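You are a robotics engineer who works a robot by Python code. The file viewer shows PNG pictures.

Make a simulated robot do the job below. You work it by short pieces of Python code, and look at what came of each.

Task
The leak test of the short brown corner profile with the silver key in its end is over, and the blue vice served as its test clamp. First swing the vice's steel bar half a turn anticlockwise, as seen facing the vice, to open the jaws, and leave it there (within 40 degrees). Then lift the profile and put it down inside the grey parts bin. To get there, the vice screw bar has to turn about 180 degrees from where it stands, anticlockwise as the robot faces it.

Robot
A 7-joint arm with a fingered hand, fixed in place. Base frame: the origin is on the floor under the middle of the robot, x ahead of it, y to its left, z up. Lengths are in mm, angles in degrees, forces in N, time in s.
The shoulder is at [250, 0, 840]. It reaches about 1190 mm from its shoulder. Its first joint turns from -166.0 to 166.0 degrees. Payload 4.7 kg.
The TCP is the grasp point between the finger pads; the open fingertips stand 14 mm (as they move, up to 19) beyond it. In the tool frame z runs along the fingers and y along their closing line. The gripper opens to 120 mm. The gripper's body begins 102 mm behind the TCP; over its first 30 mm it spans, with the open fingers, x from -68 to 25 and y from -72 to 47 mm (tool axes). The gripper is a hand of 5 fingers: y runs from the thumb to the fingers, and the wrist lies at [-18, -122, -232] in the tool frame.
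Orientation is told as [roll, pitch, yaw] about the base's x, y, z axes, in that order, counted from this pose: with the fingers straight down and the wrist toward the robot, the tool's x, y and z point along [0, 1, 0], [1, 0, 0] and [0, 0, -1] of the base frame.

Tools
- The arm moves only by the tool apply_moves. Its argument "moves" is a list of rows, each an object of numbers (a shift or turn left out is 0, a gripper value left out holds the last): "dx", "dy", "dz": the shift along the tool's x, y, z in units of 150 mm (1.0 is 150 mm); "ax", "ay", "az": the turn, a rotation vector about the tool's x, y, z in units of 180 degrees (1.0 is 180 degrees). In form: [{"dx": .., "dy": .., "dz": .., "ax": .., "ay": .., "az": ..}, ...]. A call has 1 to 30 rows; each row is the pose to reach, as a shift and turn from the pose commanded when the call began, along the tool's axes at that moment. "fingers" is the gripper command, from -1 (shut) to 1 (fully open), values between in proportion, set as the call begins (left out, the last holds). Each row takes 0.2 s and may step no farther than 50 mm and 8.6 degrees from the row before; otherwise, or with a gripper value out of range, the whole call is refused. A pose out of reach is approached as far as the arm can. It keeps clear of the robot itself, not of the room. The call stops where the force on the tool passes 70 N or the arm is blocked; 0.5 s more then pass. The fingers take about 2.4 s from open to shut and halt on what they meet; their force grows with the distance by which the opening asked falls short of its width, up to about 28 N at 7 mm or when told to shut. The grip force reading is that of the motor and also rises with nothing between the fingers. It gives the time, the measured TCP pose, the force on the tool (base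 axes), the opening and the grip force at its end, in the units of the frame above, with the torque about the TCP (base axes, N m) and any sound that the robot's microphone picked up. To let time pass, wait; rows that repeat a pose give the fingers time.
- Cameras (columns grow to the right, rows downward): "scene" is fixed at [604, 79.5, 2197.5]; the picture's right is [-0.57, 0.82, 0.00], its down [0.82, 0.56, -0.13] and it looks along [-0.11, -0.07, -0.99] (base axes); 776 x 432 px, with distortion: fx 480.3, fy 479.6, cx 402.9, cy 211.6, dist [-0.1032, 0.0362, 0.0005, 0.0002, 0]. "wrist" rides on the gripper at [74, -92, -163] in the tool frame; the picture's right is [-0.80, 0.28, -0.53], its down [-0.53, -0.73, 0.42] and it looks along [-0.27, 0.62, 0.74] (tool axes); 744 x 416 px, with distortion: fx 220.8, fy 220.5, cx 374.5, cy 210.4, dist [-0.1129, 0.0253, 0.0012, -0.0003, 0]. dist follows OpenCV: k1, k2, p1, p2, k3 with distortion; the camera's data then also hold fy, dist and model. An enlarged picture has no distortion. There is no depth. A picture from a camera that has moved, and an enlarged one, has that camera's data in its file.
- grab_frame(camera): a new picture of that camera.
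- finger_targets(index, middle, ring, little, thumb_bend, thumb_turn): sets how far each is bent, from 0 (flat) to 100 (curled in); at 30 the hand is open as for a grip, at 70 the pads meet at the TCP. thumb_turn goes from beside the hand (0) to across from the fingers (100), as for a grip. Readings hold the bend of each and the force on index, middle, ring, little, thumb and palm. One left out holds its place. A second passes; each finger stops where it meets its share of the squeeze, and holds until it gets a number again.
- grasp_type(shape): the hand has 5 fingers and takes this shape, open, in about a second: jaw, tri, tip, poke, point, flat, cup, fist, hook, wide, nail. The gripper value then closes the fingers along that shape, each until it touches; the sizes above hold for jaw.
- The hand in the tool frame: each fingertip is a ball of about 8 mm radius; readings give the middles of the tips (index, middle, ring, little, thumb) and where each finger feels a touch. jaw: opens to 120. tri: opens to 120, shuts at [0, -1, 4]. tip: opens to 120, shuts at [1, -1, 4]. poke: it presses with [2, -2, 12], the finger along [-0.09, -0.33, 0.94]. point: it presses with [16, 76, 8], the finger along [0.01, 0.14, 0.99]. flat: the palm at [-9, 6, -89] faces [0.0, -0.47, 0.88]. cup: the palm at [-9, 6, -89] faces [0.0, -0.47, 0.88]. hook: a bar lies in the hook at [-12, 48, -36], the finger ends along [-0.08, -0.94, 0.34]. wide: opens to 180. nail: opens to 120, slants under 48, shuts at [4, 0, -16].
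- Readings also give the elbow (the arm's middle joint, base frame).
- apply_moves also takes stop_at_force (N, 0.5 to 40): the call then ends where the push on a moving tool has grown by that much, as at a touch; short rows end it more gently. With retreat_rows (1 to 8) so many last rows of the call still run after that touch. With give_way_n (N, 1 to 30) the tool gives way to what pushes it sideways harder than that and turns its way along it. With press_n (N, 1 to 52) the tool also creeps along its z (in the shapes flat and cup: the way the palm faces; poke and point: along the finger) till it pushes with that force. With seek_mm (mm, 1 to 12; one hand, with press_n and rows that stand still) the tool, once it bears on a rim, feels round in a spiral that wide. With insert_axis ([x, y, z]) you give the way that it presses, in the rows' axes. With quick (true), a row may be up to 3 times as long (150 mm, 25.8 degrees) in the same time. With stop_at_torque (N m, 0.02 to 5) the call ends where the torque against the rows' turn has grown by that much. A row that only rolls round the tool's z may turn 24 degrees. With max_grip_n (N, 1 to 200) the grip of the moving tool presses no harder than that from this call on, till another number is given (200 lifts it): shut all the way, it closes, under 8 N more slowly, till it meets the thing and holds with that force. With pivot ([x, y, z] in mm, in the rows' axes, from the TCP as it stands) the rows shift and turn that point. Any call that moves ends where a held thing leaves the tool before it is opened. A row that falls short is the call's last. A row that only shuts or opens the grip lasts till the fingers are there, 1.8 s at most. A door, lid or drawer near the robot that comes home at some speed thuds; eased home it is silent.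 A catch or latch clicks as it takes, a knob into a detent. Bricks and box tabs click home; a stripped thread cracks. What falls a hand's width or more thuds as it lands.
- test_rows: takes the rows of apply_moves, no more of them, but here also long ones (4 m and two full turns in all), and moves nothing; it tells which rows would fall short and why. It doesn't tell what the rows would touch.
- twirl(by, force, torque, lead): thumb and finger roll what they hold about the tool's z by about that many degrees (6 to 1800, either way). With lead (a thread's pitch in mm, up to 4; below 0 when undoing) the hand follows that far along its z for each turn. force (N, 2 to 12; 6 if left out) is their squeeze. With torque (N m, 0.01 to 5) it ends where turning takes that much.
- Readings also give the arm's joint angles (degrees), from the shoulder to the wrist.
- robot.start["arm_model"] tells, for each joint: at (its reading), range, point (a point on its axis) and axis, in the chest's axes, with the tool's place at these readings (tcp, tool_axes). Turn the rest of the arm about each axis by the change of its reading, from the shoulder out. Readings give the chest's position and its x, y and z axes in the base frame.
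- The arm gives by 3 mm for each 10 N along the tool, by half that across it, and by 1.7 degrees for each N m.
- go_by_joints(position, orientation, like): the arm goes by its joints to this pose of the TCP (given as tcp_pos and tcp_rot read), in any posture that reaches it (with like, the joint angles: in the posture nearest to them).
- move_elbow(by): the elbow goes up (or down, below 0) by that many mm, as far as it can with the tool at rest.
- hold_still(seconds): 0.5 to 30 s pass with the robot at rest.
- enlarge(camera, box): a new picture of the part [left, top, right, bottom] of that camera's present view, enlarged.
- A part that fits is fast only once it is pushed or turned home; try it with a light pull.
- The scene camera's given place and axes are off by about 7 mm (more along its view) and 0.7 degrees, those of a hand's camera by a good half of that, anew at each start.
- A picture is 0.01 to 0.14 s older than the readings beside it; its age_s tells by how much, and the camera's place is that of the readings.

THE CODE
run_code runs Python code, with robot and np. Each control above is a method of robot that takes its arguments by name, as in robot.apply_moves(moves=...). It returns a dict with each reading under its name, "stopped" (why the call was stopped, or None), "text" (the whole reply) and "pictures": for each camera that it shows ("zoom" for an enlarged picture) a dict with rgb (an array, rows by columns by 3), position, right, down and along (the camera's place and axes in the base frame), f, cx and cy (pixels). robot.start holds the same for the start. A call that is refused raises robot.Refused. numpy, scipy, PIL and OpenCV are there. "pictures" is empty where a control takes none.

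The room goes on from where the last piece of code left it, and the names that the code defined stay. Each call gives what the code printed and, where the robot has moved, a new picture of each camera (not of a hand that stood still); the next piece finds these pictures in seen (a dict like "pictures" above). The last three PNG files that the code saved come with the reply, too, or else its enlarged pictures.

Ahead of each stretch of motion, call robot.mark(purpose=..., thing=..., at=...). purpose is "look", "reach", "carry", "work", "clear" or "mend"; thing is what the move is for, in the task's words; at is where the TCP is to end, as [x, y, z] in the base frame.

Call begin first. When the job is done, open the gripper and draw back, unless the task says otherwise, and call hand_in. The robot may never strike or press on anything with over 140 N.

Request:
begin()

```text
The code runs in /workdir/runs/start0.
time: 0.0
tcp_pos: [460.4, 406.0, 1265.3]
tcp_rot: [0.0, -0.1, 0.0]
wrist_force: [-0.7, 0.5, -0.3]
wrist_torque: [-0.02, -0.01, -0.02]
grip_width: 119.6
finger_force: 0.0
shape: jaw
bend: [30.0, 30.0, 30.0, 30.0, 30.0, 97.0]
finger forces: [0.0, 0.0, 0.0, 0.0, 0.0, 0.1]
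fingertips: [[7.0, 68.3, 4.4], [-13.1, 68.3, 5.9], [-32.6, 68.9, -0.8], [-50.4, 67.2, -21.6], [-0.3, -69.0, 3.0]]
joint angles: [-77.1, -5.7, 0.8, 77.7, -36.2, 96.3, 69.5]
elbow: [250.9, -3.4, 1326.0]
chest position: [250.6, 0.3, 839.8]
chest axes: [[1.0, 0.0, -0.0001], [0.0, 1.0, -0.0001], [0.0001, 0.0001, 1.0]]
at 0 s; pictures: scene, wrist
```

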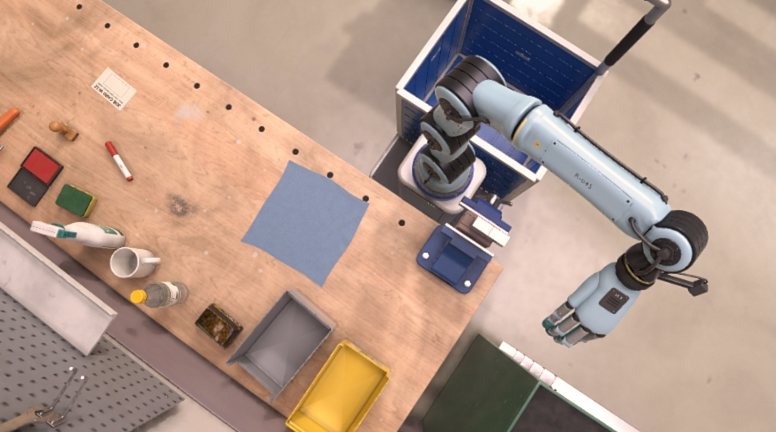

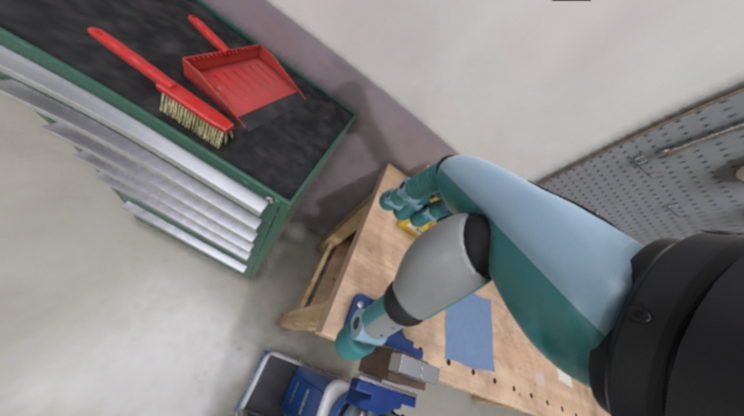

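```python
print(robot.start.keys())
for k,v in robot.start.items():
    if k not in('pictures','text'): print(k,v)
for c,p in robot.start['pictures'].items():
    print(c,{k:v for k,v in p.items() if k!='rgb'})
r=robot.enlarge(camera='scene',box=[400,170,530,300])
print(r['text'])
print({k:v for k,v in r['pictures']['zoom'].items() if k!='rgb'}, r['pictures']['zoom']['rgb'].shape)
r2=robot.enlarge(camera='wrist',box=[320,290,460,416])
print(r2['text'])
```

```text
dict_keys(['stopped', 'text', 'time', 'tcp_pos', 'tcp_rot', 'wrist_force', 'wrist_torque', 'grip_width', 'finger_force', 'shape', 'bend', 'finger forces', 'fingertips', 'joint angles', 'elbow', 'chest position', 'chest axes', 'pictures', 'arm_model'])
stopped None
time 0.0
tcp_pos [460.4, 406.0, 1265.3]
tcp_rot [0.0, -0.1, 0.0]
wrist_force [-0.7, 0.5, -0.3]
wrist_torque [-0.02, -0.01, -0.02]
grip_width 119.6
finger_force 0.0
shape jaw
bend [30.0, 30.0, 30.0, 30.0, 30.0, 97.0]
finger forces [0.0, 0.0, 0.0, 0.0, 0.0, 0.1]
fingertips [[7.0, 68.3, 4.4], [-13.1, 68.3, 5.9], [-32.6, 68.9, -0.8], [-50.4, 67.2, -21.6], [-0.3, -69.0, 3.0]]
joint angles [-77.1, -5.7, 0.8, 77.7, -36.2, 96.3, 69.5]
elbow [250.9, -3.4, 1326.0]
chest position [250.6, 0.3, 839.8]
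chest axes [[1.0, 0.0, -0.0001], [0.0, 1.0, -0.0001], [0.0001, 0.0001, 1.0]]
arm_model {'at': [-77.14, -5.72, 0.79, 77.68, -36.18, 96.25, 69.49], 'range': [[-164.0, 164.0], [-84.0, 118.0], [-26.0, 95.0], [2.0, 147.0], [-164.0, 164.0], [-115.0, 115.0], [-172.0, 172.0]], 'point': [[-0.1, -0.1, -159.9], [-0.1, -0.1, 0.1], [-5.5, -23.8, 242.7], [-0.8, -3.0, 489.2], [25.8, 113.6, 570.9], [88.3, 387.3, 658.1], [130.5, 387.3, 602.2]], 'axis': [[0.0001, 0.0001, -1.0], [-0.9749, 0.2226, -0.0001], [-0.9749, 0.2226, -0.0001], [-0.9749, 0.2226, -0.0001], [0.2125, 0.931, 0.2966], [-0.748, 0.3504, -0.5637], [0.6019, 0.0001, -0.7986]], 'slides': [False, False, False, False, False, False, False], 'tcp': [210.8, 405.2, 425.8], 'tool_axes': [[0.0, 1.0, 0.0001], [1.0, 0.0, 0.0001], [0.0001, 0.0001, -1.0]]}
scene {'position': array([ 604. ,   79.5, 2197.5]), 'right': array([-0.5665,  0.8241,  0.    ]), 'down': array([ 0.8171,  0.5617, -0.1298]), 'along': array([-0.1069, -0.0735, -0.9915]), 'f': 480.3, 'cx': 402.9, 'cy': 211.6, 'fy': 479.6, 'dist': array([-0.1032,  0.0362,  0.0005,  0.0002,  0.    ]), 'model': 'radial', 'age_s': 0.032}
wrist {'position': array([ 369.2,  479.9, 1428.9]), 'right': array([ 0.2784, -0.8038,  0.5257]), 'down': array([-0.7329, -0.5315, -0.4246]), 'along': array([ 0.6208, -0.2671, -0.7371]), 'f': 220.8, 'cx': 374.5, 'cy': 210.4, 'fy': 220.5, 'dist': array([-0.1129,  0.0253,  0.0012, -0.0003,  0.    ]), 'model': 'radial', 'age_s': 0.032}
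3.32 times; it has an f, cx and cy of its own
{'position': array([ 604. ,   79.5, 2197.5]), 'right': array([-0.5665,  0.8241,  0.    ]), 'down': array([ 0.8171,  0.5617, -0.1298]), 'along': array([-0.1069, -0.0735, -0.9915]), 'f': 1593.8, 'cx': 179.6, 'cy': 139.3, 'age_s': 0.032} (436, 776, 3)
2.83 times; it has an f, cx and cy of its own
at 0 s; pictures: 002_zoom.png, 003_zoom.png
```

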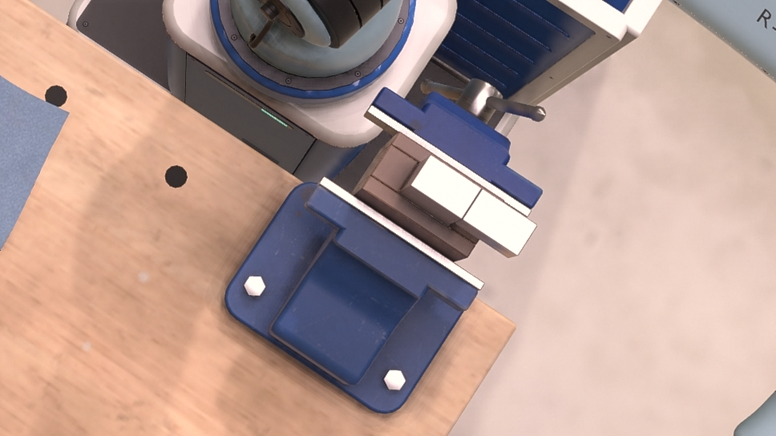

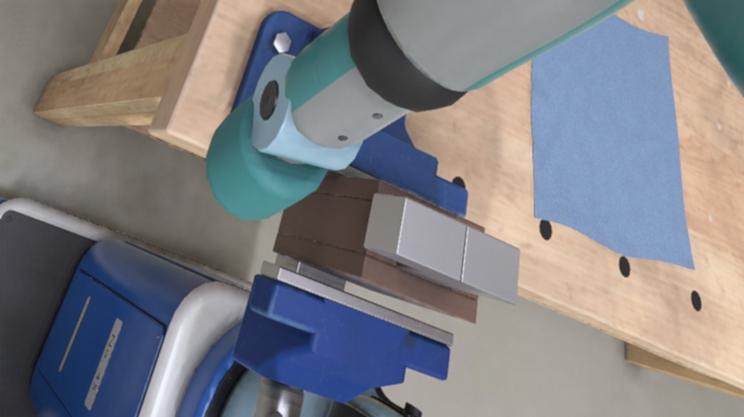

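```python
import cv2
from PIL import Image
from scipy.spatial.transform import Rotation as Rot
def ray(p,u,v):
    if 'dist' in p and p.get('dist') is not None:
        K=np.array([[p['f'],0,p['cx']],[0,p.get('fy',p['f']),p['cy']],[0,0,1]])
        x,y=cv2.undistortPointsIter(np.array([[[u,v]]],float),K,np.array(p['dist']),None,None,(3,100,1e-9))[0,0]
    else:
        x=(u-p['cx'])/p['f'];y=(v-p['cy'])/p['f']
    d=np.array(p['right'])*x+np.array(p['down'])*y+np.array(p['along'])
    return np.array(p['position'],float),d/np.linalg.norm(d)
def proj(p,X):
    d=np.array(X,float)-p['position']
    c=np.array([d@p['right'],d@p['down'],d@p['along']])
    if 'dist' in p and p.get('dist') is not None:
        K=np.array([[p['f'],0,p['cx']],[0,p.get('fy',p['f']),p['cy']],[0,0,1]])
        return cv2.projectPoints(c[None],np.zeros(3),np.zeros(3),K,np.array(p['dist']))[0][0,0]
    return np.array([p['cx']+p['f']*c[0]/c[2],p['cy']+p['f']*c[1]/c[2]])
def atz(p,u,v,z):
    o,d=ray(p,u,v);return o+d*(z-o[2])/d[2]
def tri(*obs):
    A=np.zeros((3,3));b=np.zeros(3);rs=[]
    for p,u,v in obs:
        o,d=ray(p,u,v);M=np.eye(3)-np.outer(d,d);A+=M;b+=M@o;rs.append((o,M))
    X=np.linalg.solve(A,b)
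    return X.round(1),[round(float(np.linalg.norm(M@(X-o))),1) for o,M in rs]
np.set_printoptions(suppress=True,precision=2)
zs=robot.enlarge(camera='scene',box=[450,185,530,255])['pictures']['zoom']
zw=robot.enlarge(camera='wrist',box=[330,336,450,416])['pictures']['zoom']
zb=robot.enlarge(camera='scene',box=[215,275,400,430])['pictures']['zoom']
for z in (zs,zw,zb): print({k:v for k,v in z.items() if k!='rgb'})
```

```text
{'position': array([ 604. ,   79.5, 2197.5]), 'right': array([-0.57,  0.82,  0.  ]), 'down': array([ 0.82,  0.56, -0.13]), 'along': array([-0.11, -0.07, -0.99]), 'f': 2963.5, 'cx': -152.7, 'cy': 165.7, 'age_s': 0.032}
{'position': array([ 369.2,  479.9, 1428.9]), 'right': array([ 0.28, -0.8 ,  0.53]), 'down': array([-0.73, -0.53, -0.42]), 'along': array([ 0.62, -0.27, -0.74]), 'f': 945.1, 'cx': 297.3, 'cy': -557.9, 'age_s': 0.032}
{'position': array([ 604. ,   79.5, 2197.5]), 'right': array([-0.57,  0.82,  0.  ]), 'down': array([ 0.82,  0.56, -0.13]), 'along': array([-0.11, -0.07, -0.99]), 'f': 1286.8, 'cx': 652.4, 'cy': -170.5, 'age_s': 0.032}
at 0 s; pictures: 004_zoom.png, 005_zoom.png, 006_zoom.png
```

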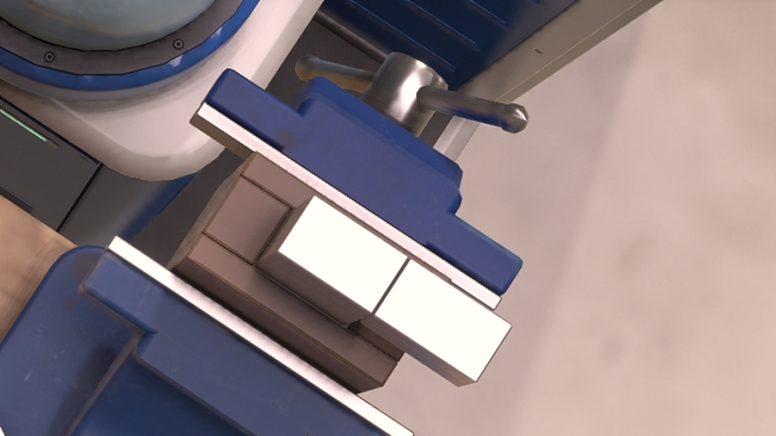

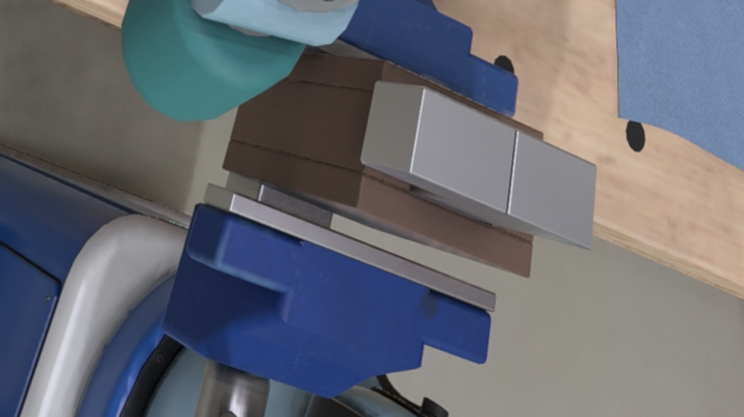

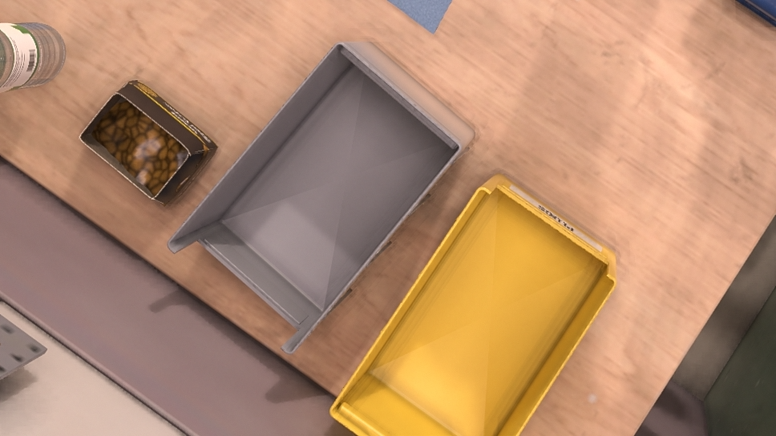

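```python
P={'key +y-x':((512,326),(411,173)),'key +y+x':((475,383),(423,87)),'key -y-x':((315,196),(590,249)),'key -y+x':((278,249),(597,165)),
'mid -x':((408,259),(508,213)),'mid +x':((372,313),(516,129)),
'prof -y-x':((254,152),(529,277)),'prof +y+x top':((384,385),(385,60)),
'jaw +y':((501,297),(233,193)),'jaw -y':((204,103),(495,295))}
for k,(a,b) in P.items(): print(k,tri((zs,*a),(zw,*b)))
s0=robot.start['pictures']['scene'];w0=robot.start['pictures']['wrist']
Image.fromarray(w0['rgb']).resize((1488,832),Image.LANCZOS).save('w0.png')
Image.fromarray(s0['rgb']).resize((1552,864),Image.LANCZOS).save('s0.png')
```

```text
key +y-x (array([ 397.2,  233.7, 1110.4]), [0.2, 0.2])
key +y+x (array([ 422.2,  234. , 1109.3]), [0.3, 0.3])
key -y-x (array([ 397.4,  147.8, 1108. ]), [0.4, 0.4])
key -y+x (array([ 422.2,  147.5, 1108.5]), [0.2, 0.2])
mid -x (array([ 397.7,  188.8, 1109.1]), [0.4, 0.4])
mid +x (array([ 422.2,  189. , 1108.6]), [0.1, 0.1])
prof -y-x (array([ 385.6,  122.2, 1051.9]), [0.5, 0.5])
prof +y+x top (array([ 434. ,  213.3, 1055.3]), [0.0, 0.0])
jaw +y (array([ 373.8,  239. , 1009.4]), [3.0, 3.0])
jaw -y (array([ 374.5,   96.6, 1006.6]), [2.2, 2.2])
at 0 s; pictures: w0.png, s0.png
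```

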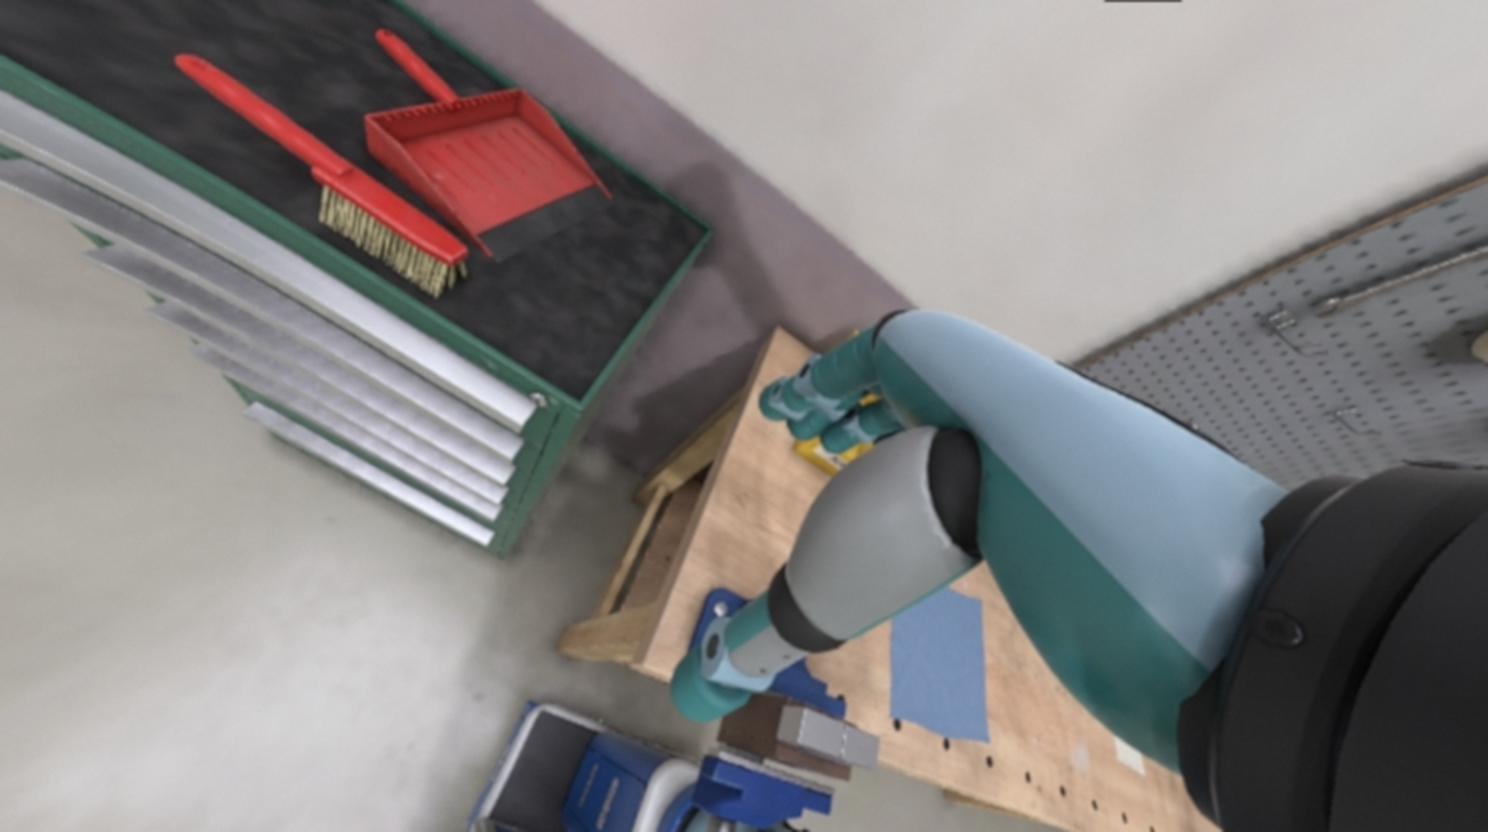

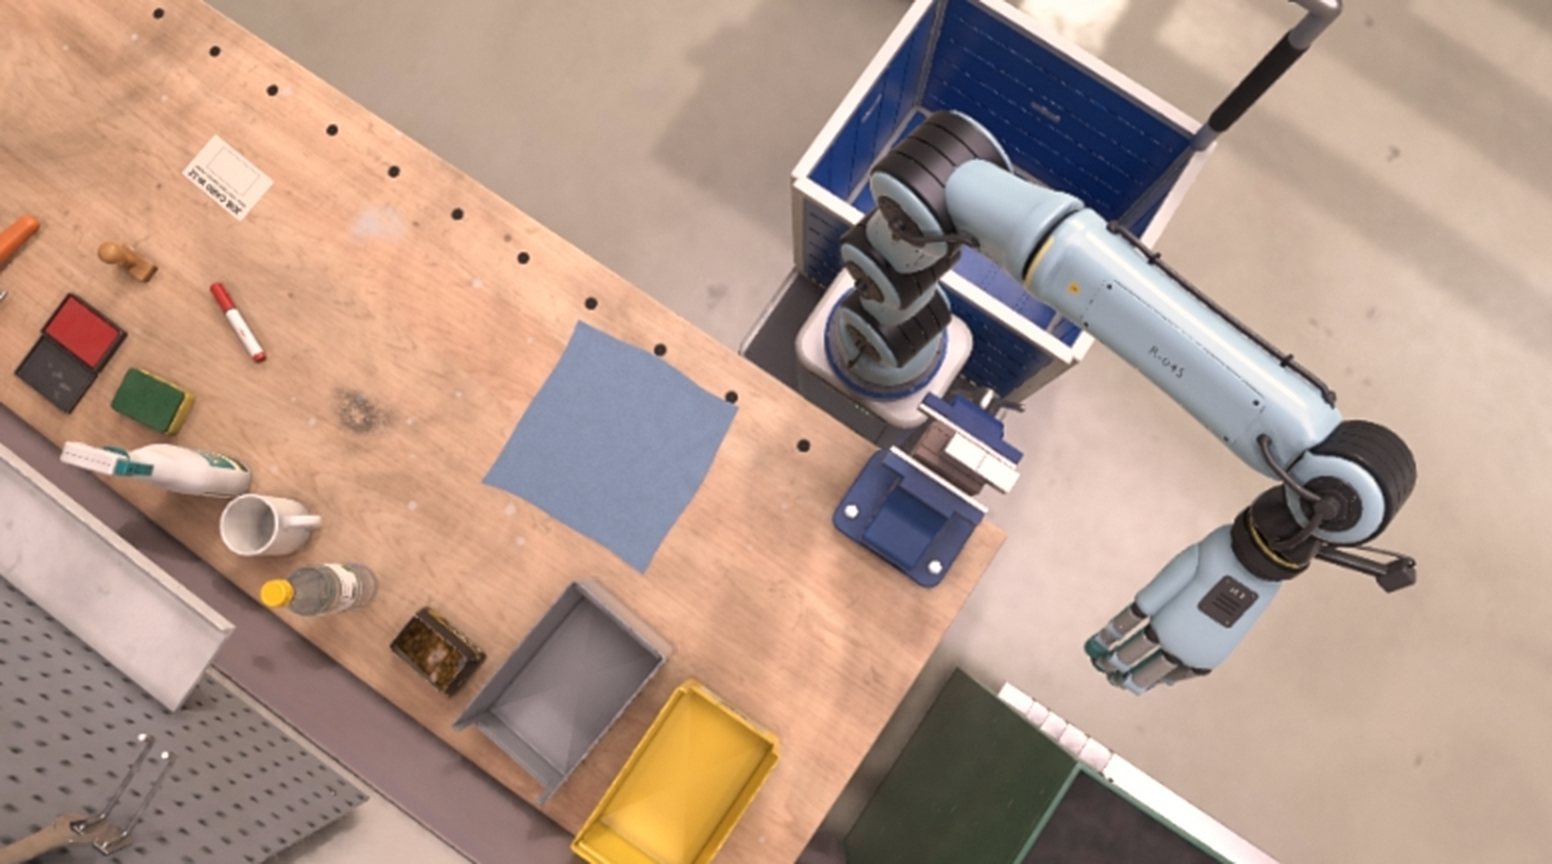

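```python
zs2=robot.enlarge(camera='scene',box=[476,186,520,214])['pictures']['zoom']
zw2=robot.enlarge(camera='wrist',box=[340,376,410,416])['pictures']['zoom']
for z in (zs2,zw2): print({k:v for k,v in z.items() if k!='rgb'})
def atx(p,u,v,x):
    o,d=ray(p,u,v);return o+d*(x-o[0])/d[0]
def aty(p,u,v,y):
    o,d=ray(p,u,v);return o+d*(y-o[1])/d[1]
for x in (300,310,320,330):
    print(x,atx(zs,303,68,x),atx(zs,515,118,x),atx(zs,408,92,x))
```

```text
{'position': array([ 604. ,   79.5, 2197.5]), 'right': array([-0.57,  0.82,  0.  ]), 'down': array([ 0.82,  0.56, -0.13]), 'along': array([-0.11, -0.07, -0.99]), 'f': 6877.1, 'cx': -980.7, 'cy': 385.3, 'age_s': 0.032}
{'position': array([ 369.2,  479.9, 1428.9]), 'right': array([ 0.28, -0.8 ,  0.53]), 'down': array([-0.73, -0.53, -0.42]), 'along': array([ 0.62, -0.27, -0.74]), 'f': 1849.3, 'cx': 366.8, 'cy': -1475.6, 'age_s': 0.032}
300 [300.   127.25 839.2 ] [300.   206.08 983.15] [300.   168.28 915.8 ]
310 [310.   125.68 883.88] [ 310.    201.92 1023.1 ] [310.   165.36 957.96]
320 [320.   124.11 928.56] [ 320.    197.75 1063.04] [ 320.    162.44 1000.12]
330 [330.   122.54 973.24] [ 330.    193.59 1102.99] [ 330.    159.52 1042.28]
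at 0 s; pictures: 007_zoom.png, 008_zoom.png
```

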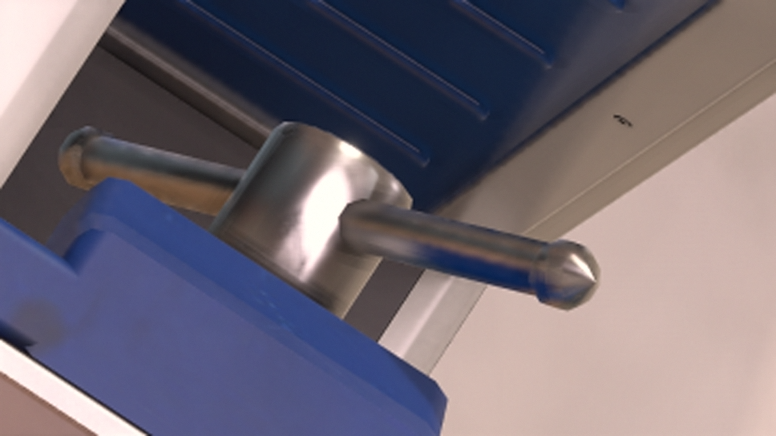

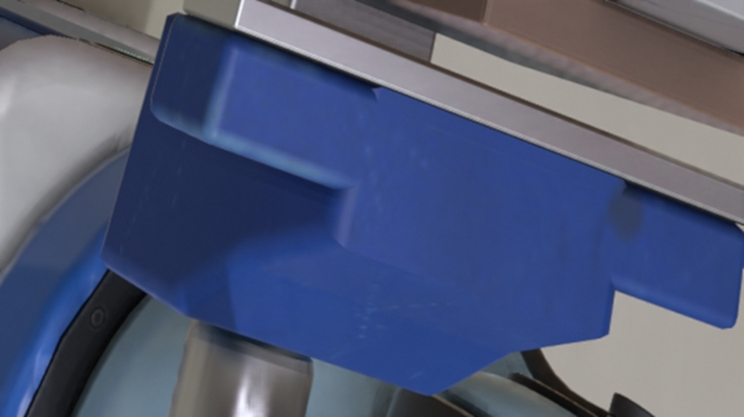

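```python
def ang2(p,u,v):
    o,d=ray(p,u,v);return o[1:],np.arctan2(d[1],-d[2])
L=[]
for p,l,r in ((zs2,[(280,124),(212,228)],[(410,207),(342,318)]),(zw2,[(190,322),(170,415)],[(313,362),(305,415)])):
    a=[ang2(p,*q)[1] for q in l];b=[ang2(p,*q)[1] for q in r]
    print(np.degrees(a),np.degrees(b))
    m=(np.mean(a)+np.mean(b))/2
    L.append((p['position'][1:],np.array([np.sin(m),-np.cos(m)]),abs(np.mean(a)-np.mean(b))))
t=np.linalg.solve(np.c_[L[0][1],-L[1][1]],L[1][0]-L[0][0])
ax=L[0][0]+t[0]*L[0][1];print(ax,t[0]*L[0][2],t[1]*L[1][2])
# bar centre = where line of ends crosses the hub axis
for zz in (ax[1],):
    print('hub end',atz(zs2,345,165,zz), 'hub base',atz(zs2,277,273,zz))
    print('bar centre',atz(zs2,318,214,zz))
xb=atz(zs2,318,214,ax[1])[0]
a=atx(zs2,88,159,xb);b=atx(zs2,566,274,xb);print(a,b,(a+b)/2,np.linalg.norm(a-b),np.degrees(np.arctan2(*(b-a)[[2,1]])))
print('ball dia',66/6877*np.linalg.norm(b-zs2['position']),'bar dia',54/6877*np.linalg.norm(b-zs2['position']))
# front jaw corners
for k,(a,b) in {'top +y front':((463,168),None),}.items(): pass
print(tri((zs,317,78),(zw,423,368)),tri((zs,462,170),(zw,290,320)))
print(tri((zs,228,69),(zw,486,362)),tri((zs,523,262),(zw,218,267)))
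# bench
print('bench corner',tri((s0,502,269),(w0,319,332)))
```

```text
[3.26 3.28] [4.55 4.59]
[-30.5  -30.57] [-33.32 -33.39]
[166.57 926.41] 28.907274107247762 29.12704137980522
hub end [292.09 166.23 926.41] hub base [316.42 166.91 926.41]
bar centre [302.73 167.13 926.41]
[302.73 128.5  856.7 ] [302.73 204.56 993.32] [302.73 166.53 925.01] 156.3710781019508 60.89705141428288
ball dia 11.973225164665477 bar dia 9.796275134726297
(array([ 341.7,  129.1, 1006. ]), [4.1, 4.1]) (array([ 341.3,  198.4, 1007.8]), [5.1, 5.1])
(array([ 354.4,   96.4, 1004.5]), [0.2, 0.2]) (array([ 353.8,  237.9, 1008.7]), [0.0, 0.0])
bench corner (array([435.3, 297.5, 862.8]), [1.7, 1.7])
at 0 s; pictures: none, as the robot has not moved
```

```python
print('profile bottom',aty(zw,225,168,213), 'top +y-x',aty(zw,358,207,213))
print('fixed jaw',atz(zs,116,236,1007),atz(zs,412,433,1007))
print('mov jaw +x edge',atz(zs,197,112,1007),atz(zs,495,306,1007))
for z in (600,700,800,900,1000):
    print(z,atz(s0,397,89,z),atz(s0,538,180,z),atz(s0,606,69,z))
for z in (863,900,940,960,980):
    print('bin',z,[atz(zb,*q,z).round(0) for q in ((338,45),(462,150),(170,246),(288,350),(200,240),(299,325))])
print('bin floor',[atz(zb,*q,866).round(0) for q in ((352,68),(450,152),(222,218),(325,308),(368,42),(473,133))])
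zb2=robot.enlarge(camera='scene',box=[222,284,342,404])['pictures']['zoom']
zc=robot.enlarge(camera='scene',box=[360,20,620,240])['pictures']['zoom']
```

```text
profile bottom [385.11 213.   949.12] top +y-x [ 385.42  213.   1055.76]
fixed jaw [ 437.76   96.91 1007.  ] [ 436.5   238.75 1007.  ]
mov jaw +x edge [ 377.06   95.83 1007.  ] [ 374.85  238.46 1007.  ]
600 [  86.69 -301.19  600.  ] [ 80.76 279.28 600.  ] [-407.26  268.73  600.  ]
700 [ 119.07 -277.36  700.  ] [113.51 266.78 700.  ] [-343.96  256.89  700.  ]
800 [ 151.45 -253.53  800.  ] [146.27 254.27 800.  ] [-280.66  245.04  800.  ]
900 [ 183.84 -229.7   900.  ] [179.02 241.77 900.  ] [-217.35  233.2   900.  ]
1000 [ 216.22 -205.87 1000.  ] [ 211.77  229.26 1000.  ] [-154.05  221.35 1000.  ]
bin 863 [array([ 826., -159.,  863.]), array([839.,   7., 863.]), array([1082., -180.,  863.]), array([1095.,  -22.,  863.]), array([1060., -158.,  863.]), array([1070.,  -28.,  863.])]
bin 900 [array([ 820., -152.,  900.]), array([833.,   9., 900.]), array([1068., -172.,  900.]), array([1081.,  -20.,  900.]), array([1047., -152.,  900.]), array([1057.,  -25.,  900.])]
bin 940 [array([ 813., -145.,  940.]), array([826.,  11., 940.]), array([1054., -165.,  940.]), array([1067.,  -16.,  940.]), array([1034., -145.,  940.]), array([1043.,  -21.,  940.])]
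bin 960 [array([ 810., -141.,  960.]), array([822.,  12., 960.]), array([1047., -161.,  960.]), array([1059.,  -15.,  960.]), array([1027., -141.,  960.]), array([1036.,  -20.,  960.])]
bin 980 [array([ 806., -138.,  980.]), array([819.,  13., 980.]), array([1040., -157.,  980.]), array([1052.,  -13.,  980.]), array([1020., -137.,  980.]), array([1029.,  -18.,  980.])]
bin floor [array([ 836., -133.,  866.]), array([847.,  -2., 866.]), array([1029., -152.,  866.]), array([1041.,  -16.,  866.]), array([ 805., -135.,  866.]), array([819.,   7., 866.])]
at 0 s; pictures: 009_zoom.png, 010_zoom.png
```

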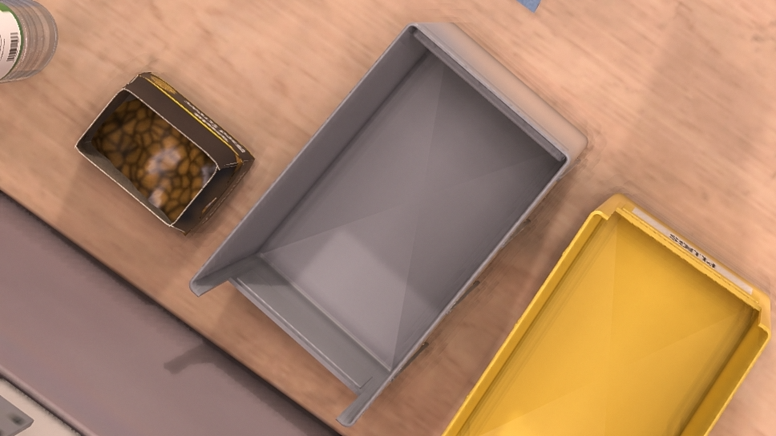

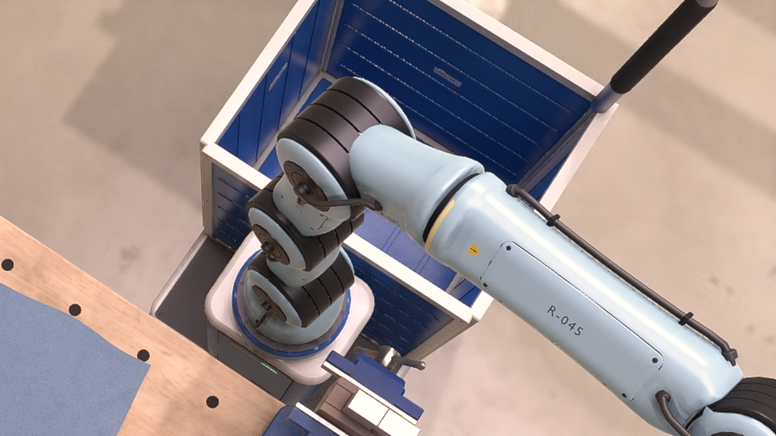

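```python
am=robot.start['arm_model'];CH=np.array(robot.start['chest position'])
R0=np.array([[0,1,0],[1,0,0],[0,0,-1.]]).T
def Rof(rpy): return Rot.from_euler('xyz',rpy,degrees=True).as_matrix()@R0
def rpyof(R): return Rot.from_matrix(R@R0.T).as_euler('xyz',degrees=True)
def fk(q):
    R=np.eye(3);t=np.zeros(3);pts=[]
    for i in range(7):
        p=np.array(am['point'][i]);a=np.array(am['axis'][i]);a=a/np.linalg.norm(a)
        pts.append(R@p+t+CH)
        Ri=Rot.from_rotvec(a*np.radians(q[i]-am['at'][i])).as_matrix()
        t=t+R@(p-Ri@p);R=R@Ri
    return R@np.array(am['tcp'])+t+CH,R@np.array(am['tool_axes']).T,np.array(pts)
from scipy.optimize import least_squares
lo,hi=np.array(am['range']).T
def ik(p,R,q0):
    def f(q):
        P,RR,_=fk(q)
        return np.r_[P-p,300*Rot.from_matrix(RR@R.T).as_rotvec(),0.02*(q-q0)]
    s=least_squares(f,np.clip(q0,lo+.01,hi-.01),bounds=(lo,hi));return s.x,np.linalg.norm(s.fun[:6])
cmd=[np.array(robot.start['tcp_pos']),Rof(robot.start['tcp_rot'])]
def rows_of(poses,base=None):
    p0,Rr=base or cmd
    out=[]
    for p,R in poses:
        d=Rr.T@(p-p0)/150;a=Rot.from_matrix(Rr.T@R).as_rotvec()/np.pi
        out.append(dict(dx=float(d[0]),dy=float(d[1]),dz=float(d[2]),ax=float(a[0]),ay=float(a[1]),az=float(a[2])))
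    return out
def slerp(Ra,Rb,s): return Rot.from_rotvec(Rot.from_matrix(Rb@Ra.T).as_rotvec()*s).as_matrix()@Ra
def Rpush(pitch,theta):
    p,t=np.radians([pitch,theta])
    a=np.array([np.cos(p),0,-np.sin(p)]);Y=np.array([0,1.,0])
    z=np.cos(t)*a+np.sin(t)*Y;y=np.sin(t)*a-np.cos(t)*Y
    return np.c_[np.cross(y,z),y,z]
TIP=np.array([16,75,0.])
HUB=np.array([303,166.6,926.])
def tip_at(phi,r=64,dx=5): return HUB+np.array([dx,r*np.cos(np.radians(phi)),r*np.sin(np.radians(phi))])
for pitch,theta in ((30,18),(35,15),(25,12)):
    R=Rpush(pitch,theta);print(pitch,theta,rpyof(R))
    q=np.array(am['at'])
    for phi in (80,40,0,-40,-80,-110):
        q,e=ik(tip_at(phi)-R@TIP,R,q);pts=fk(q)[2]
        print(phi,q.round(0),round(e,1),'j3',pts[2].round(0),'elbow',pts[3].round(0),'wrist',pts[5].round(0))
R=Rpush(30,18)
poses=[(np.array([255,200,1040])-R@TIP,R)]+[(tip_at(f)-R@TIP,R) for f in range(80,-111,-19)]
print(robot.test_rows(moves=rows_of(poses))['text'])
```

```text
30 18 [ 61.23   8.89 -74.28]
80 [-107.  -84.   95.   76.  -52.  115.  172.] 155.0 j3 [ 321. -232.  867.] elbow [ 295. -146. 1098.] wrist [ 170.  265. 1163.]
40 [-107.  -75.   95.   71.  -50.  115.  172.] 156.1 j3 [ 320. -225.  902.] elbow [ 284. -108. 1117.] wrist [ 156.  306. 1157.]
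0 [-107.  -71.   95.   70.  -48.  115.  172.] 167.8 j3 [ 318. -220.  919.] elbow [ 278.  -88. 1125.] wrist [ 150.  327. 1136.]
-40 [-106.  -76.   95.   78.  -46.  113.  172.] 182.9 j3 [ 316. -228.  898.] elbow [ 283. -114. 1115.] wrist [ 164.  304. 1110.]
-80 [-105.  -84.   95.   85.  -45.  112.  172.] 188.9 j3 [ 312. -234.  865.] elbow [ 290. -149. 1097.] wrist [ 179.  271. 1091.]
-110 [-105.  -84.   95.   85.  -45.  115.  172.] 189.4 j3 [ 313. -234.  865.] elbow [ 290. -149. 1097.] wrist [ 178.  271. 1092.]
35 15 [ 55.93   8.54 -77.62]
80 [-103.  -81.   95.   73.  -47.  115.  172.] 148.5 j3 [ 306. -234.  877.] elbow [ 283. -138. 1104.] wrist [ 184.  280. 1171.]
40 [-104.  -73.   95.   68.  -46.  115.  172.] 148.5 j3 [ 306. -226.  912.] elbow [ 275.  -99. 1121.] wrist [ 171.  321. 1164.]
0 [-104.  -69.   95.   67.  -44.  115.  172.] 158.2 j3 [ 304. -220.  929.] elbow [ 270.  -78. 1128.] wrist [ 166.  344. 1142.]
-40 [-103.  -73.   95.   74.  -42.  113.  172.] 172.2 j3 [ 302. -227.  913.] elbow [ 273.  -98. 1122.] wrist [ 177.  326. 1116.]
-80 [-101.  -84.   95.   85.  -41.  111.  172.] 177.5 j3 [ 298. -238.  865.] elbow [ 281. -151. 1097.] wrist [ 195.  275. 1096.]
-110 [-101.  -84.   95.   85.  -40.  115.  172.] 176.5 j3 [ 299. -237.  865.] elbow [ 281. -151. 1097.] wrist [ 195.  275. 1097.]
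25 12 [ 65.48   5.04 -79.1 ]
80 [-105.  -82.   95.   77.  -55.  115.  172.] 171.7 j3 [ 312. -233.  876.] elbow [ 287. -138. 1103.] wrist [ 177.  281. 1141.]
40 [-105.  -73.   95.   72.  -54.  115.  172.] 173.0 j3 [ 312. -224.  912.] elbow [ 277.  -98. 1122.] wrist [ 163.  321. 1134.]
0 [-105.  -68.   95.   71.  -52.  115.  172.] 183.7 j3 [ 310. -218.  931.] elbow [ 271.  -75. 1129.] wrist [ 157.  344. 1114.]
-40 [-105.  -71.   95.   76.  -50.  115.  172.] 198.4 j3 [ 311. -223.  919.] elbow [ 275.  -90. 1124.] wrist [ 162.  328. 1092.]
-80 [-105.  -84.   95.   87.  -49.  115.  172.] 205.0 j3 [ 314. -234.  865.] elbow [ 291. -149. 1097.] wrist [ 177.  270. 1076.]
-110 [-103.  -84.   95.   88.  -48.  115.  172.] 203.3 j3 [ 306. -236.  865.] elbow [ 286. -150. 1097.] wrist [ 186.  272. 1072.]
would fall short: row 1, 2, 3, 4, 5, 6, 7, 8, 9, 10, 11, 12 (row 1: joint 6, 7 at its end (1 is at the shoulder); short by 123.0 mm and 34.0 degrees; another posture of the arm reaches the last pose)
fingertips at the last pose, as now bent (base frame): [[305.0, 152.0, 858.0], [296.0, 152.0, 840.0], [282.0, 150.0, 825.0], [254.0, 145.0, 820.0], [264.0, 282.0, 874.0]]
at 0 s; pictures: scene, wrist
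```

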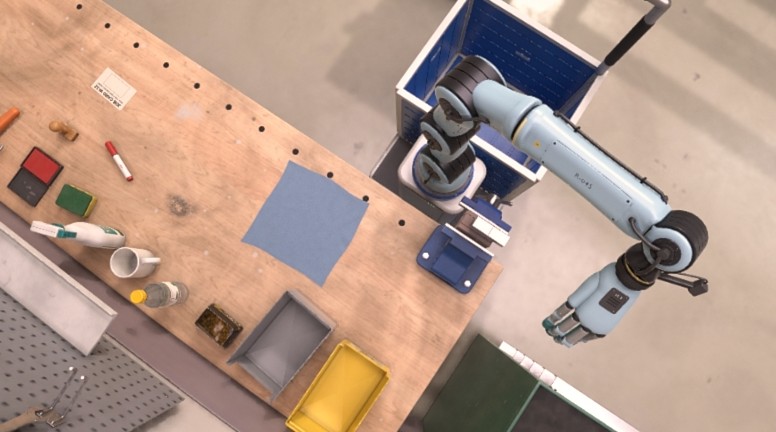

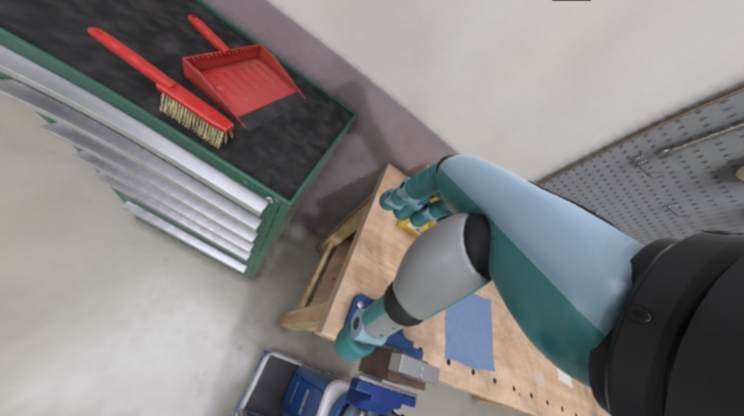

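```python
TIPF=np.array([15,122,-35.])   # guessed tip of a flat index
FD=np.array([0.05,0.88,0.47]);FD/=np.linalg.norm(FD)
def Rfing(down,yaw,roll):
    # finger direction: 'down' below level, 'yaw' about z ; roll>0 = thumb side up
    A=np.c_[FD,np.array([1,0,0])-FD*FD[0],np.zeros(3)];A[:,1]/=np.linalg.norm(A[:,1]);A[:,2]=np.cross(A[:,0],A[:,1])
    W=Rot.from_euler('xyz',[roll,down,yaw],degrees=True).as_matrix()
    return W@A.T
hand=np.array([[x,y,z] for x in (-60,-20,18) for y,z in ((38,-84),(17,-44),(-5,-40),(-50,-100),(-40,-150),(-10,-120))]+[[0,0,-23],[20,-30,-40]],float)
res=[]
for down in (15,25,35):
  for yaw in (-10,-20,-30):
    for roll in (0,20,40,60):
        R=Rfing(down,yaw,roll);q=np.array([-110,-50,60,90,-40,100,110.]);Q=[];E=[];cl=[];W=[]
        for phi in (78,0,-60,-108):
            p=tip_at(phi)-R@TIPF
            q,e=ik(p,R,q);Q.append(q);E.append(e);W.append(fk(q)[2][5])
            H=p+hand@R.T
            cl.append((np.hypot(H[:,0]-250,H[:,1]).min(),H[:,0].max(),H[:,2].min()))
        Q=np.array(Q);cl=np.array(cl)
        print(down,yaw,roll,'err',round(max(E)),'q5',Q[:,4].min().round(),'q6',Q[:,5].max().round(),'q7',Q[:,6].max().round(),'q234',Q[-1,1:4].round(),'col',cl[:,0].min().round(),'xmax',cl[:,1].max().round(),'zmin',cl[:,2].min().round(),'wrist',W[-1].round())
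```

```text
15 -10 0 err 0 q5 -28.0 q6 115.0 q7 158.0 q234 [-54.  69. 109.] col 107.0 xmax 218.0 zmin 826.0 wrist [  25.  179. 1002.]
15 -10 20 err 0 q5 -34.0 q6 114.0 q7 172.0 q234 [-78.  92.  98.] col 113.0 xmax 218.0 zmin 823.0 wrist [ 20. 161. 993.]
15 -10 40 err 57 q5 -43.0 q6 115.0 q7 172.0 q234 [-84.  95.  96.] col 125.0 xmax 218.0 zmin 812.0 wrist [  46.  179. 1010.]
15 -10 60 err 120 q5 -53.0 q6 115.0 q7 172.0 q234 [-84.  95.  93.] col 142.0 xmax 219.0 zmin 811.0 wrist [  63.  203. 1036.]
15 -20 0 err 0 q5 -25.0 q6 115.0 q7 160.0 q234 [-50.  69. 106.] col 127.0 xmax 224.0 zmin 826.0 wrist [  35.  228. 1002.]
15 -20 20 err 5 q5 -31.0 q6 114.0 q7 172.0 q234 [-75.  95.  92.] col 134.0 xmax 224.0 zmin 823.0 wrist [ 30. 213. 995.]
15 -20 40 err 66 q5 -41.0 q6 115.0 q7 172.0 q234 [-82.  95.  94.] col 146.0 xmax 225.0 zmin 812.0 wrist [  68.  215. 1017.]
15 -20 60 err 127 q5 -52.0 q6 115.0 q7 172.0 q234 [-84.  95.  92.] col 161.0 xmax 231.0 zmin 811.0 wrist [  91.  227. 1043.]
15 -30 0 err 0 q5 -22.0 q6 115.0 q7 162.0 q234 [-44.  67. 103.] col 147.0 xmax 232.0 zmin 826.0 wrist [  53.  274. 1002.]
15 -30 20 err 14 q5 -28.0 q6 115.0 q7 172.0 q234 [-70.  95.  87.] col 154.0 xmax 231.0 zmin 823.0 wrist [ 52. 264. 999.]
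15 -30 40 err 77 q5 -39.0 q6 115.0 q7 172.0 q234 [-76.  95.  89.] col 165.0 xmax 238.0 zmin 812.0 wrist [  89.  262. 1023.]
15 -30 60 err 137 q5 -51.0 q6 115.0 q7 172.0 q234 [-84.  95.  91.] col 180.0 xmax 244.0 zmin 811.0 wrist [ 121.  246. 1049.]
25 -10 0 err 0 q5 -24.0 q6 113.0 q7 153.0 q234 [-63.  69. 108.] col 103.0 xmax 224.0 zmin 847.0 wrist [  53.  174. 1049.]
25 -10 20 err 0 q5 -30.0 q6 110.0 q7 172.0 q234 [-70.  76. 105.] col 111.0 xmax 225.0 zmin 846.0 wrist [  46.  156. 1041.]
25 -10 40 err 50 q5 -38.0 q6 115.0 q7 172.0 q234 [-84.  90.  96.] col 126.0 xmax 225.0 zmin 836.0 wrist [  65.  179. 1051.]
25 -10 60 err 113 q5 -47.0 q6 115.0 q7 172.0 q234 [-84.  88.  95.] col 144.0 xmax 225.0 zmin 834.0 wrist [  99.  199. 1077.]
25 -20 0 err 0 q5 -22.0 q6 113.0 q7 155.0 q234 [-59.  69. 105.] col 123.0 xmax 230.0 zmin 847.0 wrist [  62.  218. 1049.]
25 -20 20 err 0 q5 -28.0 q6 110.0 q7 172.0 q234 [-76.  88.  95.] col 132.0 xmax 230.0 zmin 846.0 wrist [  51.  201. 1041.]
25 -20 40 err 56 q5 -36.0 q6 115.0 q7 172.0 q234 [-84.  95.  90.] col 146.0 xmax 230.0 zmin 836.0 wrist [  80.  220. 1054.]
25 -20 60 err 120 q5 -46.0 q6 115.0 q7 172.0 q234 [-84.  95.  87.] col 164.0 xmax 234.0 zmin 834.0 wrist [ 108.  241. 1079.]
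25 -30 0 err 0 q5 -19.0 q6 113.0 q7 158.0 q234 [-55.  70. 101.] col 142.0 xmax 237.0 zmin 847.0 wrist [  78.  260. 1049.]
25 -30 20 err 5 q5 -25.0 q6 111.0 q7 172.0 q234 [-77.  95.  87.] col 152.0 xmax 237.0 zmin 846.0 wrist [  69.  247. 1043.]
25 -30 40 err 67 q5 -35.0 q6 115.0 q7 172.0 q234 [-82.  95.  88.] col 166.0 xmax 239.0 zmin 836.0 wrist [ 109.  249. 1061.]
25 -30 60 err 129 q5 -45.0 q6 115.0 q7 172.0 q234 [-84.  95.  86.] col 183.0 xmax 247.0 zmin 834.0 wrist [ 141.  258. 1085.]
35 -10 0 err 0 q5 -20.0 q6 110.0 q7 147.0 q234 [-68.  65. 109.] col 98.0 xmax 233.0 zmin 868.0 wrist [  88.  168. 1091.]
35 -10 20 err 0 q5 -25.0 q6 106.0 q7 168.0 q234 [-71.  68. 109.] col 108.0 xmax 234.0 zmin 869.0 wrist [  80.  150. 1083.]
35 -10 40 err 41 q5 -33.0 q6 114.0 q7 172.0 q234 [-84.  82. 101.] col 124.0 xmax 235.0 zmin 860.0 wrist [  98.  166. 1088.]
35 -10 60 err 100 q5 -40.0 q6 112.0 q7 172.0 q234 [-84.  78. 103.] col 144.0 xmax 235.0 zmin 856.0 wrist [ 144.  178. 1107.]
35 -20 0 err 0 q5 -18.0 q6 110.0 q7 150.0 q234 [-64.  66. 106.] col 116.0 xmax 238.0 zmin 868.0 wrist [  95.  206. 1091.]
35 -20 20 err 0 q5 -23.0 q6 107.0 q7 171.0 q234 [-67.  69. 106.] col 128.0 xmax 239.0 zmin 869.0 wrist [  84.  190. 1083.]
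35 -20 40 err 48 q5 -32.0 q6 115.0 q7 172.0 q234 [-84.  88.  93.] col 144.0 xmax 239.0 zmin 860.0 wrist [ 108.  208. 1091.]
35 -20 60 err 110 q5 -40.0 q6 112.0 q7 172.0 q234 [-84.  85.  94.] col 164.0 xmax 240.0 zmin 856.0 wrist [ 153.  218. 1113.]
35 -30 0 err 0 q5 -15.0 q6 110.0 q7 154.0 q234 [-60.  67. 103.] col 135.0 xmax 245.0 zmin 868.0 wrist [ 109.  242. 1091.]
35 -30 20 err 0 q5 -22.0 q6 107.0 q7 172.0 q234 [-76.  86.  93.] col 147.0 xmax 245.0 zmin 869.0 wrist [  94.  228. 1083.]
35 -30 40 err 57 q5 -31.0 q6 115.0 q7 172.0 q234 [-84.  94.  86.] col 164.0 xmax 245.0 zmin 860.0 wrist [ 126.  249. 1094.]
35 -30 60 err 121 q5 -39.0 q6 113.0 q7 172.0 q234 [-84.  93.  84.] col 182.0 xmax 252.0 zmin 856.0 wrist [ 167.  259. 1117.]
at 0 s; pictures: none, as the robot has not moved
```

```python
RP=Rfing(32,-20,5);print(rpyof(RP))
poses=[(np.array([262,205,1035])-RP@TIPF,RP)]+[(tip_at(f)-RP@TIPF,RP) for f in range(80,-111,-19)]
print(poses[0][0])
print(robot.test_rows(moves=rows_of(poses))['text'])
RG=Rof([0,0,0])
print(robot.test_rows(moves=rows_of(poses+[(poses[-1][0]+[-35,40,0],RP),(np.array([250,260,1150.]),RG),(np.array([410,175,1150.]),RG),(np.array([410,175,1036.]),RG),(np.array([410,175,1200.]),RG),(np.array([930,-70,1150.]),RG),(np.array([930,-70,955.]),RG)]))['text'])
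zf_w=robot.enlarge(camera='wrist',box=[300,160,480,380])['pictures']['zoom']
zf_s=robot.enlarge(camera='scene',box=[525,290,615,360])['pictures']['zoom']
T0=(np.array(robot.start['tcp_pos']),Rof(robot.start['tcp_rot']))
for t in robot.start['fingertips']:
    X=T0[0]+T0[1]@t;print(X,proj(zf_w,X),proj(zf_s,X))
```

```text
[  2.72   4.13 -24.89]
[ 143.68  245.21 1008.22]
every row is in reach
fingertips at the last pose, as now bent (base frame): [[254.0, 162.0, 831.0], [245.0, 144.0, 829.0], [238.0, 125.0, 833.0], [229.0, 108.0, 855.0], [127.0, 213.0, 842.0]]
every row is in reach
fingertips at the last pose, as now bent (base frame): [[998.0, -64.0, 950.0], [998.0, -84.0, 949.0], [999.0, -104.0, 954.0], [997.0, -122.0, 976.0], [861.0, -71.0, 952.0]]
[ 528.71  413.   1261.02] [357.19  75.49] [367.48 302.36]
[ 528.71  392.9  1259.52] [380.88  93.67] [312.78 265.38]
[ 529.3   373.4  1266.22] [411.06 104.75] [266.91 234.17]
[ 527.56  355.6  1287.02] [455.16 108.52] [242.31 204.19]
[ 391.41  405.7  1262.18] [287.15 324.4 ] [572.87 -66.99]
at 0 s; pictures: scene, wrist, 015_zoom.png, 016_zoom.png
```

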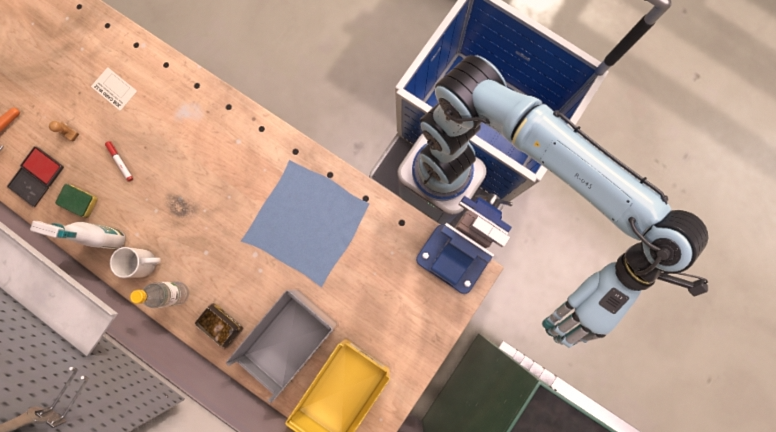

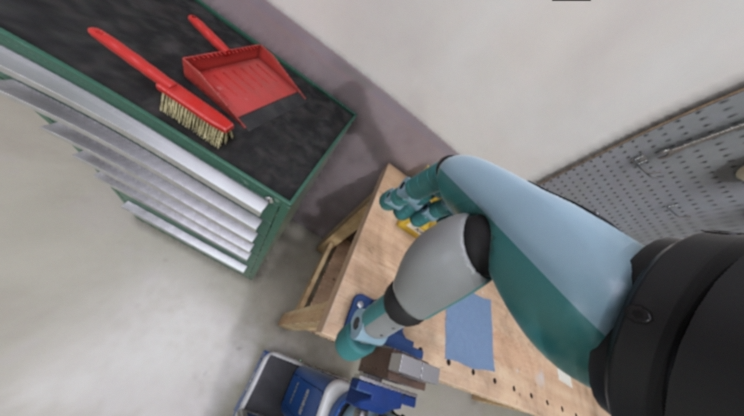

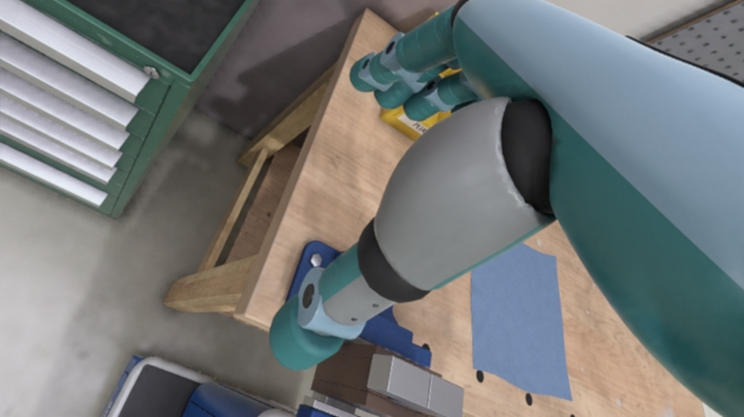

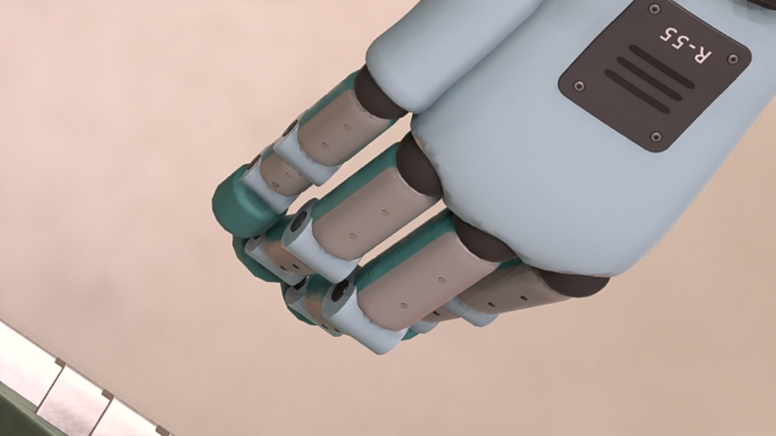

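```python
robot.mark(purpose='reach',thing="the vice's steel bar",at=[144,245,1008])
r=robot.finger_targets(index=0,middle=100,ring=100,little=100,thumb_bend=20,thumb_turn=0)
print(r['text'])
```

```text
time: 1.4
tcp_pos: [460.4, 406.0, 1265.4]
tcp_rot: [0.0, -0.1, 0.0]
wrist_force: [0.1, 0.1, 0.6]
mean force: [-0.33, 0.06, 0.08]
wrist_torque: [0.0, -0.01, -0.01]
grip_width: 155.0
finger_force: 0.2
shape: fingers
bend: [20.0, 73.0, 72.0, 70.0, 33.0, 65.0]
finger forces: [0.0, 0.1, 0.0, 0.0, 0.0, 0.0]
fingertips: [[10.4, 84.6, -4.1], [-12.0, 7.8, -6.4], [-32.5, 7.4, -6.6], [-48.5, 10.2, -13.9], [58.9, -77.8, -12.0]]
joint angles: [-77.1, -5.7, 0.8, 77.7, -36.2, 96.3, 69.5]
elbow: [250.9, -3.4, 1326.0]
chest position: [250.6, 0.3, 839.8]
chest axes: [[1.0, 0.0, -0.0001], [0.0, 1.0, -0.0001], [0.0001, 0.0001, 1.0]]
at 1 s; pictures: scene, wrist
```

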